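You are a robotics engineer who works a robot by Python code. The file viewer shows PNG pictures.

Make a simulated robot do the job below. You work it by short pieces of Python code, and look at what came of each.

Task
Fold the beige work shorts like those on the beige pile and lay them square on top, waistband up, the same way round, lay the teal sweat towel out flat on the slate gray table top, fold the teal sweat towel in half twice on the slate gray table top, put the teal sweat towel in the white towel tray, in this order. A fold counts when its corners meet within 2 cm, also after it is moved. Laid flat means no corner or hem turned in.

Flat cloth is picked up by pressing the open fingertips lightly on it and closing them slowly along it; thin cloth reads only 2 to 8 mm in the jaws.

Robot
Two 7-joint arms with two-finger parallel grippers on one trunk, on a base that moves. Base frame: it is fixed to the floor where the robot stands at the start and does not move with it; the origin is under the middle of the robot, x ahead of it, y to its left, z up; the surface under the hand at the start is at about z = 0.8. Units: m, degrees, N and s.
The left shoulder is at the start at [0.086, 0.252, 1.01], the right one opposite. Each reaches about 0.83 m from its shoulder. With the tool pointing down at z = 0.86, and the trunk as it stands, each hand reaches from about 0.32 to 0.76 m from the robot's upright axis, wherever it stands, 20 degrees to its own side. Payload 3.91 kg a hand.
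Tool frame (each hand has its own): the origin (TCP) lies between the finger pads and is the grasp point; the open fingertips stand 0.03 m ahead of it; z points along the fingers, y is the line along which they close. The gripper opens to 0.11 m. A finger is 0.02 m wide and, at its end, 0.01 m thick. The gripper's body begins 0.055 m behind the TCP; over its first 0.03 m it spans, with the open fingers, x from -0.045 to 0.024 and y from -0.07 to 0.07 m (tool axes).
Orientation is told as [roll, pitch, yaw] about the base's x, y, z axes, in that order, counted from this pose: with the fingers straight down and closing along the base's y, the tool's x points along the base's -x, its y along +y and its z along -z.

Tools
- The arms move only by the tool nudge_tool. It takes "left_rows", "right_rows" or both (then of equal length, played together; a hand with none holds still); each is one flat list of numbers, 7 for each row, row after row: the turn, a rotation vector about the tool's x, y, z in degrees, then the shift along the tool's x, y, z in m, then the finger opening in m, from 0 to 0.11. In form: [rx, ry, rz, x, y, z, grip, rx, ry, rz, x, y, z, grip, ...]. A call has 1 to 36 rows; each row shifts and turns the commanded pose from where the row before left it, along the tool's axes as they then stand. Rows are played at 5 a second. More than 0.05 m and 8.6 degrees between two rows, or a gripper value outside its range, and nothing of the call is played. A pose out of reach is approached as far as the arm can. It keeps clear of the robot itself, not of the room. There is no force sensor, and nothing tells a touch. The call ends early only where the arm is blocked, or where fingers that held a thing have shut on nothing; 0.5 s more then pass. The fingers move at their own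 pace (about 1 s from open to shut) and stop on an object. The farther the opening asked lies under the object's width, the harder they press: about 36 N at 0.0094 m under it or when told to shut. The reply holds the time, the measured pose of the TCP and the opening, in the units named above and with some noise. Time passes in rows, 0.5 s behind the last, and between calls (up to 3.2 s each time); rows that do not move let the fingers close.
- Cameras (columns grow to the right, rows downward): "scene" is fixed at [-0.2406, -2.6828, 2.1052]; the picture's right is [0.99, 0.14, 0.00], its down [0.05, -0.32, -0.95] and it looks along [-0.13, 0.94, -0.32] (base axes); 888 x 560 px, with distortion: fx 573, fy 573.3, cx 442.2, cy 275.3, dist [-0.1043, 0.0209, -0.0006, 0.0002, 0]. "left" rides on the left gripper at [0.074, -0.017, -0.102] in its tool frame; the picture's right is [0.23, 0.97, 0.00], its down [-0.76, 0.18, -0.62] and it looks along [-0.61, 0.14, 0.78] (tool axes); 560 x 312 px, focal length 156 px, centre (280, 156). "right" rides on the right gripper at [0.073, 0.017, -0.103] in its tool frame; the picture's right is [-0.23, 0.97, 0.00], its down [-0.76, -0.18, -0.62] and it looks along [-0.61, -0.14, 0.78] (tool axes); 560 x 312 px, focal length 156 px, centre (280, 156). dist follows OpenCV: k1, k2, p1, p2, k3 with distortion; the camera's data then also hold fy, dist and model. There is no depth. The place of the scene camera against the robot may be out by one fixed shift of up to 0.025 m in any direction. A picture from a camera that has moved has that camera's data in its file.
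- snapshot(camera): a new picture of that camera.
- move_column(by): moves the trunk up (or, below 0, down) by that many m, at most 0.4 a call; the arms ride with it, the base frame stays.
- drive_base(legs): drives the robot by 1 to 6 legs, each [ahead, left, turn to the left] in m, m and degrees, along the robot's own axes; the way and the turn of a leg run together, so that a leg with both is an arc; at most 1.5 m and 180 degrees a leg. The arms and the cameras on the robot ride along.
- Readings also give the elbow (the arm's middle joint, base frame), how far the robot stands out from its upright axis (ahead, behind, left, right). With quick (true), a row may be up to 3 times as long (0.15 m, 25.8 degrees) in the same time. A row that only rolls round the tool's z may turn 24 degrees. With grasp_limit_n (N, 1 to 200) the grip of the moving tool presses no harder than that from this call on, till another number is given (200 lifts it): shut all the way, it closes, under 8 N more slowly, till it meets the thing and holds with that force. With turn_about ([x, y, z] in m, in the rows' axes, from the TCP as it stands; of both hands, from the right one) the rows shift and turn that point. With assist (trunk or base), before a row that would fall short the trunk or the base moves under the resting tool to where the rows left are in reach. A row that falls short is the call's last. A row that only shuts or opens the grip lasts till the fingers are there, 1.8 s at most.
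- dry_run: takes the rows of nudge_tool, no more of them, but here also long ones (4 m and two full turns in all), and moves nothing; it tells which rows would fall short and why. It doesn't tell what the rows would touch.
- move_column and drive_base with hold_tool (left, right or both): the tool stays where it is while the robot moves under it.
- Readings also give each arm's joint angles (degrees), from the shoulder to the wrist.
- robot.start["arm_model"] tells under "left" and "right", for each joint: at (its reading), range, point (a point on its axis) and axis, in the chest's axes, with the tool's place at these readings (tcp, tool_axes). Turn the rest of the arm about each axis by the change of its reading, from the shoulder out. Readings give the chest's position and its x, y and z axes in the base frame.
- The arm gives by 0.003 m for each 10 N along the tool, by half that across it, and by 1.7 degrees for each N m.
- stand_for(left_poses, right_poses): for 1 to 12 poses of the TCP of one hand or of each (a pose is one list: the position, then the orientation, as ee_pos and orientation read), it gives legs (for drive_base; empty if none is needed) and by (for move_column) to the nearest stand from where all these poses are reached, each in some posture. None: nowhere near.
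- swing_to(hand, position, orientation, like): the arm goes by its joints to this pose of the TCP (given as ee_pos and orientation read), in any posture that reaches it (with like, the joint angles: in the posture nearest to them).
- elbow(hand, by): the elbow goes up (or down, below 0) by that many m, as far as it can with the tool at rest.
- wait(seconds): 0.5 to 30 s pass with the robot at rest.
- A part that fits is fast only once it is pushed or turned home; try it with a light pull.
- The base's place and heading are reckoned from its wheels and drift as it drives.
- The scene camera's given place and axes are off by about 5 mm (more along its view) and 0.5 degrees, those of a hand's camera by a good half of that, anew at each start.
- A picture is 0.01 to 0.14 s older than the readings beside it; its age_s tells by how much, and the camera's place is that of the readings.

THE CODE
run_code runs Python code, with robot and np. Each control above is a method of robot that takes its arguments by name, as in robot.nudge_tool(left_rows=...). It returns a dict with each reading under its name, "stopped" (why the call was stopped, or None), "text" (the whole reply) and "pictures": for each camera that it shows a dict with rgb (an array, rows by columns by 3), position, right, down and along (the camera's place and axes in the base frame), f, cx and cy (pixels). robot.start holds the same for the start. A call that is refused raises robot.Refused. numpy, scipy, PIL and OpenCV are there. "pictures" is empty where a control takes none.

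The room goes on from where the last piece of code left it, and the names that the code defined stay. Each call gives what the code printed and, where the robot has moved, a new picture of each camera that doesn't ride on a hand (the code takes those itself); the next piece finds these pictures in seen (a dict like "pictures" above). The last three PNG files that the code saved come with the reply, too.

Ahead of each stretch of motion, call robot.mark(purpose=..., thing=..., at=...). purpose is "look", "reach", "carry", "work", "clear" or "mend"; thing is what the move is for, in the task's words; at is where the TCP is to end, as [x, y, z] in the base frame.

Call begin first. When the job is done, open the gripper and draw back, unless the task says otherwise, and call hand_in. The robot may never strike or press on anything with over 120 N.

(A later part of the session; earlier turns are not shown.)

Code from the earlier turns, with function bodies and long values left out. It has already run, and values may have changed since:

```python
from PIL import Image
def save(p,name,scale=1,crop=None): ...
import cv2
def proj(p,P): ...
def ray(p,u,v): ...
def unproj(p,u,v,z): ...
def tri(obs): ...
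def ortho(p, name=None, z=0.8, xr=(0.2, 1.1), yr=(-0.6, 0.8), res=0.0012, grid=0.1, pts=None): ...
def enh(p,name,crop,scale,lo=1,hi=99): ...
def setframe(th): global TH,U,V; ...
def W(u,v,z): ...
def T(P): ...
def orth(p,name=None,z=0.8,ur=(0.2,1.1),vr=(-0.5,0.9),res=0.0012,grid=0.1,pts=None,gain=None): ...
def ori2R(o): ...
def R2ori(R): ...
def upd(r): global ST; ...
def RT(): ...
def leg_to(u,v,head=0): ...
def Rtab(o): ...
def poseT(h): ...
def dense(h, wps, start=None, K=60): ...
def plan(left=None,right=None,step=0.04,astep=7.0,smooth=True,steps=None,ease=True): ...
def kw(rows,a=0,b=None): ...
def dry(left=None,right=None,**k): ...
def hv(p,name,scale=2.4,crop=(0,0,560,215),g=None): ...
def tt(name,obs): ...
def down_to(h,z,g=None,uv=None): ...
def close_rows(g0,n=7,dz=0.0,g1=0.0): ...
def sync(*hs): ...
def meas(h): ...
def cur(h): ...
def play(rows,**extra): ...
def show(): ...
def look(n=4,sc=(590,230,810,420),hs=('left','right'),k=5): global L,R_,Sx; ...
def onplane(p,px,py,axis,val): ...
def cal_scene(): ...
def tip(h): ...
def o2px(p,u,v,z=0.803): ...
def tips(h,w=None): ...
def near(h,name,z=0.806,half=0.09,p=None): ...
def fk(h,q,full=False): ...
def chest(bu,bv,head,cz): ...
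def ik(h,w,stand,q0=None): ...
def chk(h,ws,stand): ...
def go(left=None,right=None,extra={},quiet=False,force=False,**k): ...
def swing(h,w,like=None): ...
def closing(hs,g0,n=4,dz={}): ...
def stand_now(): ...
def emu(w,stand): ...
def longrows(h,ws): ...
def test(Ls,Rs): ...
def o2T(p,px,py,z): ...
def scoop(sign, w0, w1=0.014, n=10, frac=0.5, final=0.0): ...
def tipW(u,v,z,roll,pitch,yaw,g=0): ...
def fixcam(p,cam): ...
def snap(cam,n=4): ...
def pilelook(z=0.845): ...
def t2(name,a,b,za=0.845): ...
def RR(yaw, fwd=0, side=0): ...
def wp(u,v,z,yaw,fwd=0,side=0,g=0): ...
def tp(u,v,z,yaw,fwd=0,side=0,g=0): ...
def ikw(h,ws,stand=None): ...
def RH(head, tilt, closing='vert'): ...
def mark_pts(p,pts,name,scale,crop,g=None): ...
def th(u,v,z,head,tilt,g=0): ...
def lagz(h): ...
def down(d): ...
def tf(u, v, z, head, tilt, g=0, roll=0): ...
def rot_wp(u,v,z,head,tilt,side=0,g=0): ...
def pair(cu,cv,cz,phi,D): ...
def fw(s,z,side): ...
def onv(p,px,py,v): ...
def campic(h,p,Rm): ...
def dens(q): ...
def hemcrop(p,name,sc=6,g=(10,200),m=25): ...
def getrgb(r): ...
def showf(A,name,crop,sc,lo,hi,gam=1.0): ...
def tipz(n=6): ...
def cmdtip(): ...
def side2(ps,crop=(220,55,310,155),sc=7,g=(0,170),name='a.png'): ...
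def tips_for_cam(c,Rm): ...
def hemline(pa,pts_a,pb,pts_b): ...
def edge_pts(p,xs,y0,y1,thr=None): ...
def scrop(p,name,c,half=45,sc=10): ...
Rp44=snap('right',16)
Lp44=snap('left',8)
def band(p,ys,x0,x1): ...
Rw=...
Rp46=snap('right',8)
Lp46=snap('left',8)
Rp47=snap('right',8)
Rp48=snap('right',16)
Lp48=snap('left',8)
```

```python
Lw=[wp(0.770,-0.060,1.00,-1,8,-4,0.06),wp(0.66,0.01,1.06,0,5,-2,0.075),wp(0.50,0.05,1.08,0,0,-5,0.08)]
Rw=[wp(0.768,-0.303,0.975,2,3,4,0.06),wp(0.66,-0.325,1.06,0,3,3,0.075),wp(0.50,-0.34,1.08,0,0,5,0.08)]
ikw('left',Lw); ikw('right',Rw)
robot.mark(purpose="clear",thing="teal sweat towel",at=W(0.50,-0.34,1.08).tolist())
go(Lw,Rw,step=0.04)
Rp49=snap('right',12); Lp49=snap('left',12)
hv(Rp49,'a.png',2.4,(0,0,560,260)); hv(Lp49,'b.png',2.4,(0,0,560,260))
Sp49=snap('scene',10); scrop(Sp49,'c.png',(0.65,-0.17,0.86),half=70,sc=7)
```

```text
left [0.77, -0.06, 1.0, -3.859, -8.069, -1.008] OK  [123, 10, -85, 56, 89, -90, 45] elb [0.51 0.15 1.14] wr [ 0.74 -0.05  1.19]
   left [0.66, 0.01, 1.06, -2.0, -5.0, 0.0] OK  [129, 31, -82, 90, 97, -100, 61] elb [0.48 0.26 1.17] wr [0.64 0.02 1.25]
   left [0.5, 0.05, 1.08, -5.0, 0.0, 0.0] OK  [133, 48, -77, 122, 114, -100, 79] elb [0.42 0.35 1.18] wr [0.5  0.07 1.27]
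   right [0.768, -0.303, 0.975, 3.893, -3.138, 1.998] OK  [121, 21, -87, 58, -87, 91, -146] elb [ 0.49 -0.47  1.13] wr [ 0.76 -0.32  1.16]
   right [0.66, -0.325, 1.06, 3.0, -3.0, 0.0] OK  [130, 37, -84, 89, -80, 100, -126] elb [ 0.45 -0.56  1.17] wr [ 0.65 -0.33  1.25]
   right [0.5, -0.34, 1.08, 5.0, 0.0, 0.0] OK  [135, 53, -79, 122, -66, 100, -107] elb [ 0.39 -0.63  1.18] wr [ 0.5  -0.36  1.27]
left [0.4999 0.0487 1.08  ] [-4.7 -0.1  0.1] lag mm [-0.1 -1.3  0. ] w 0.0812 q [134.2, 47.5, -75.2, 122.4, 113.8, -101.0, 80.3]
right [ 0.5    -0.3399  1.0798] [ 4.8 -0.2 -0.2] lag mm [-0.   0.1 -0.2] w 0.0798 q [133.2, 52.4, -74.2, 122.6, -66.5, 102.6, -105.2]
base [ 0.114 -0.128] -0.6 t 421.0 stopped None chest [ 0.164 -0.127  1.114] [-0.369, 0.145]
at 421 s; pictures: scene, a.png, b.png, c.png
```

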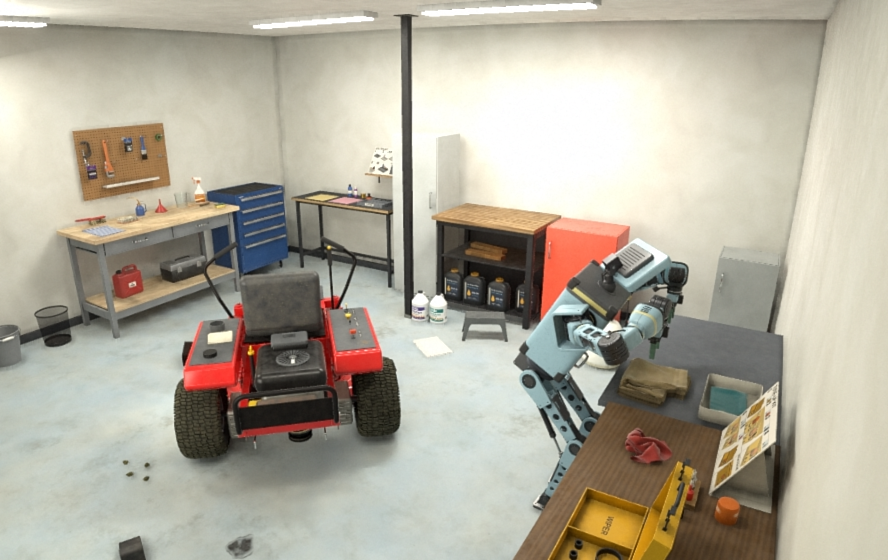

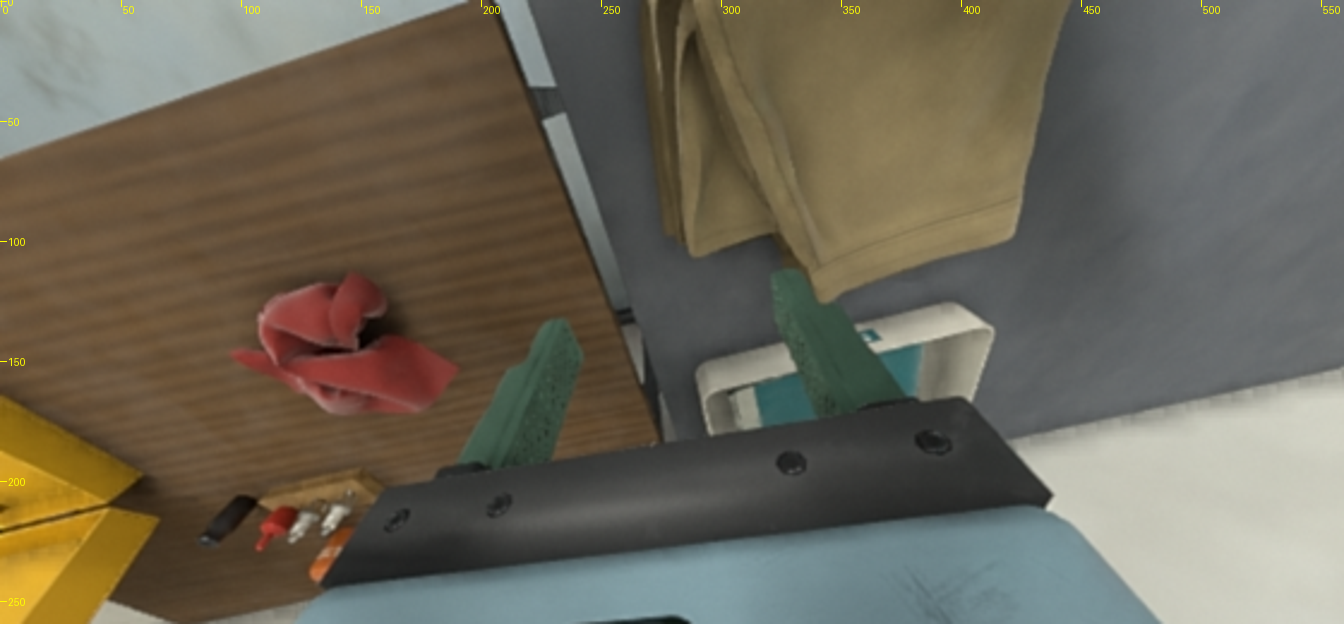

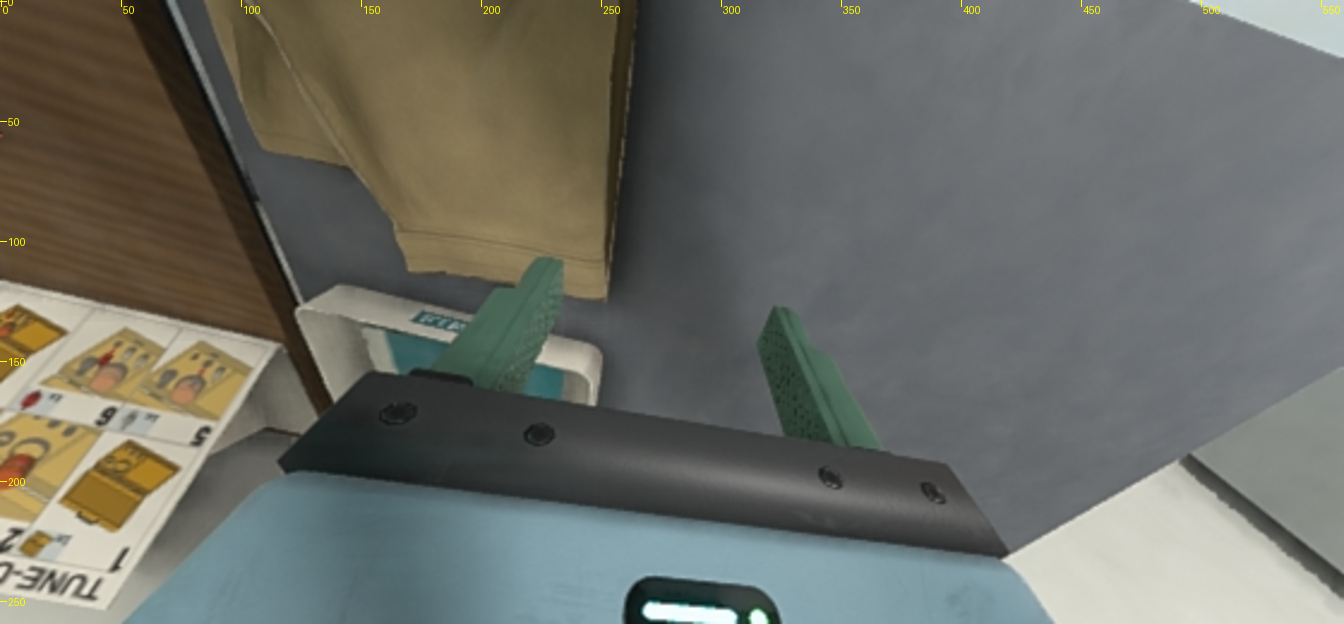

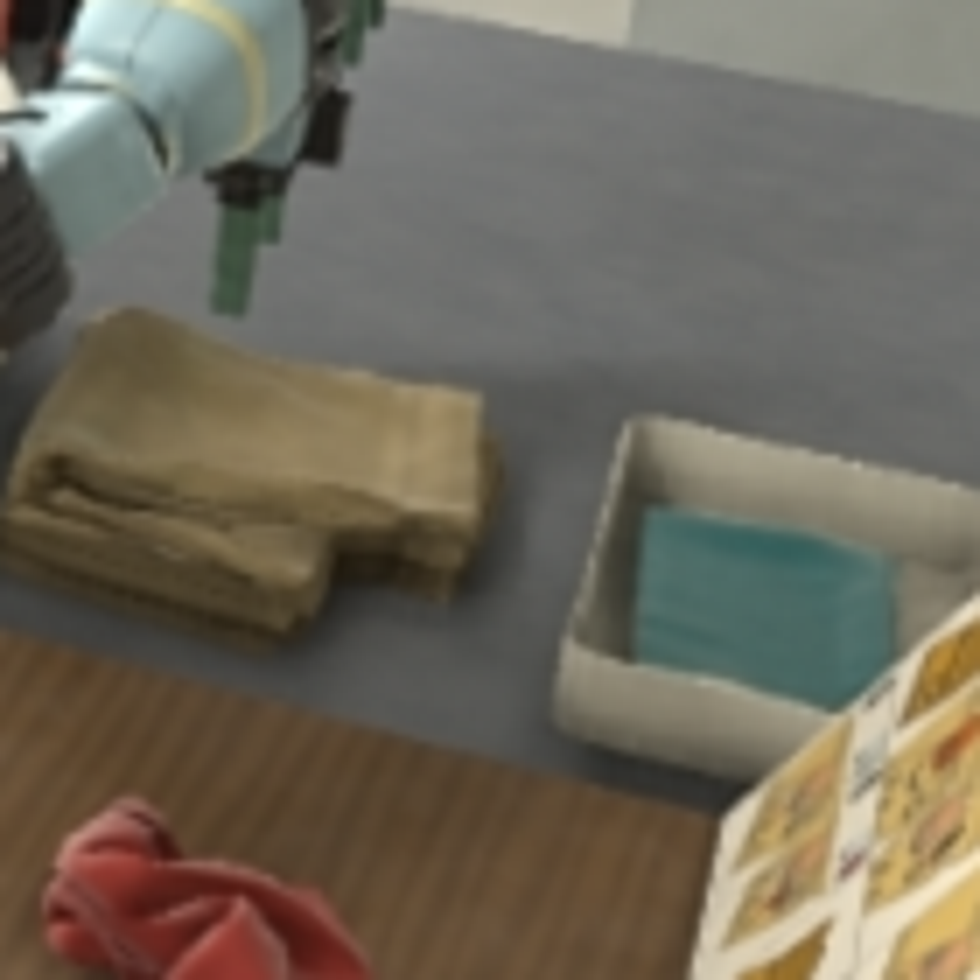

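```python
a=robot.start['pictures']['scene']['rgb']; b=Sp49['rgb']
crop=(560,300,800,560)
M=Image.new('RGB',(1200,650))
for i,x in enumerate((a,b)): M.paste(Image.fromarray(x[crop[1]:crop[3],crop[0]:crop[2]]).resize((600,650),Image.BICUBIC),(600*i,0))
M.save('a.png')
ga=cv2.GaussianBlur(a.astype(np.float32),(0,0),1.2); gb=cv2.GaussianBlur(b.astype(np.float32),(0,0),1.2)
d=np.abs(ga*gb.mean()/ga.mean()-gb).max(2); Image.fromarray(np.clip(d*4,0,255).astype(np.uint8)).save('b.png')
```

```text
at 421 s; pictures: a.png, b.png
```

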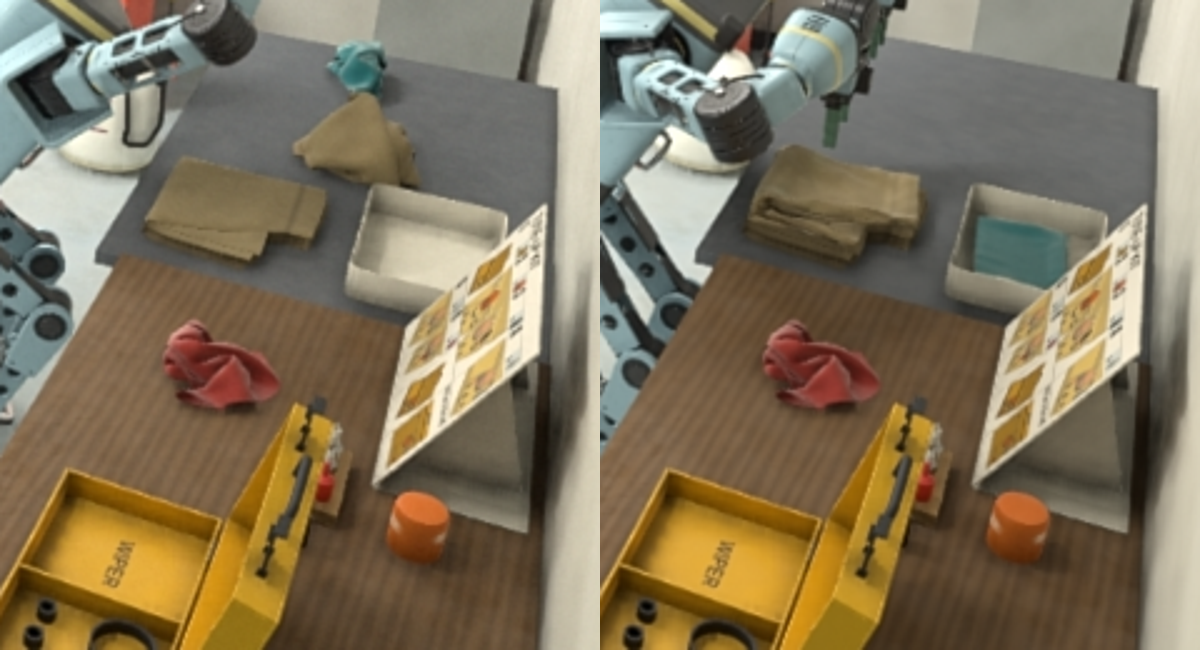

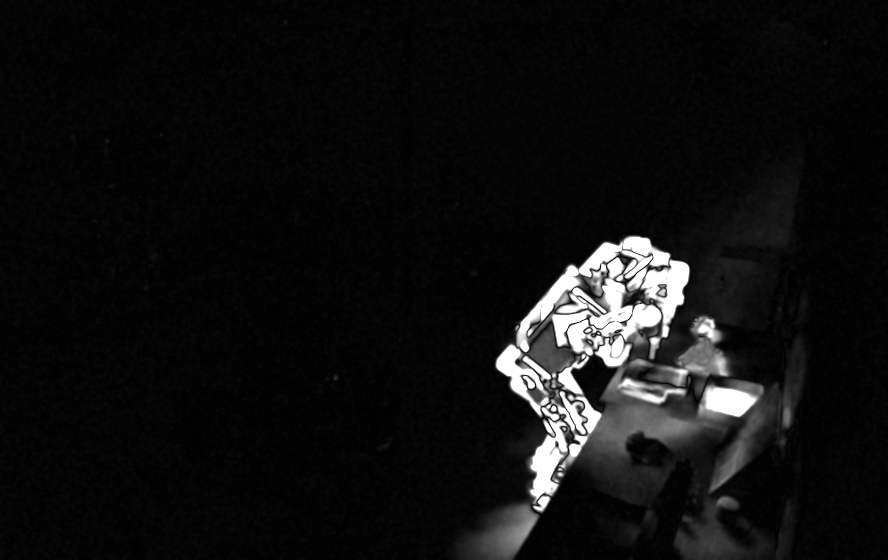

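Request:
hand_in()

```text
Handed in.
```

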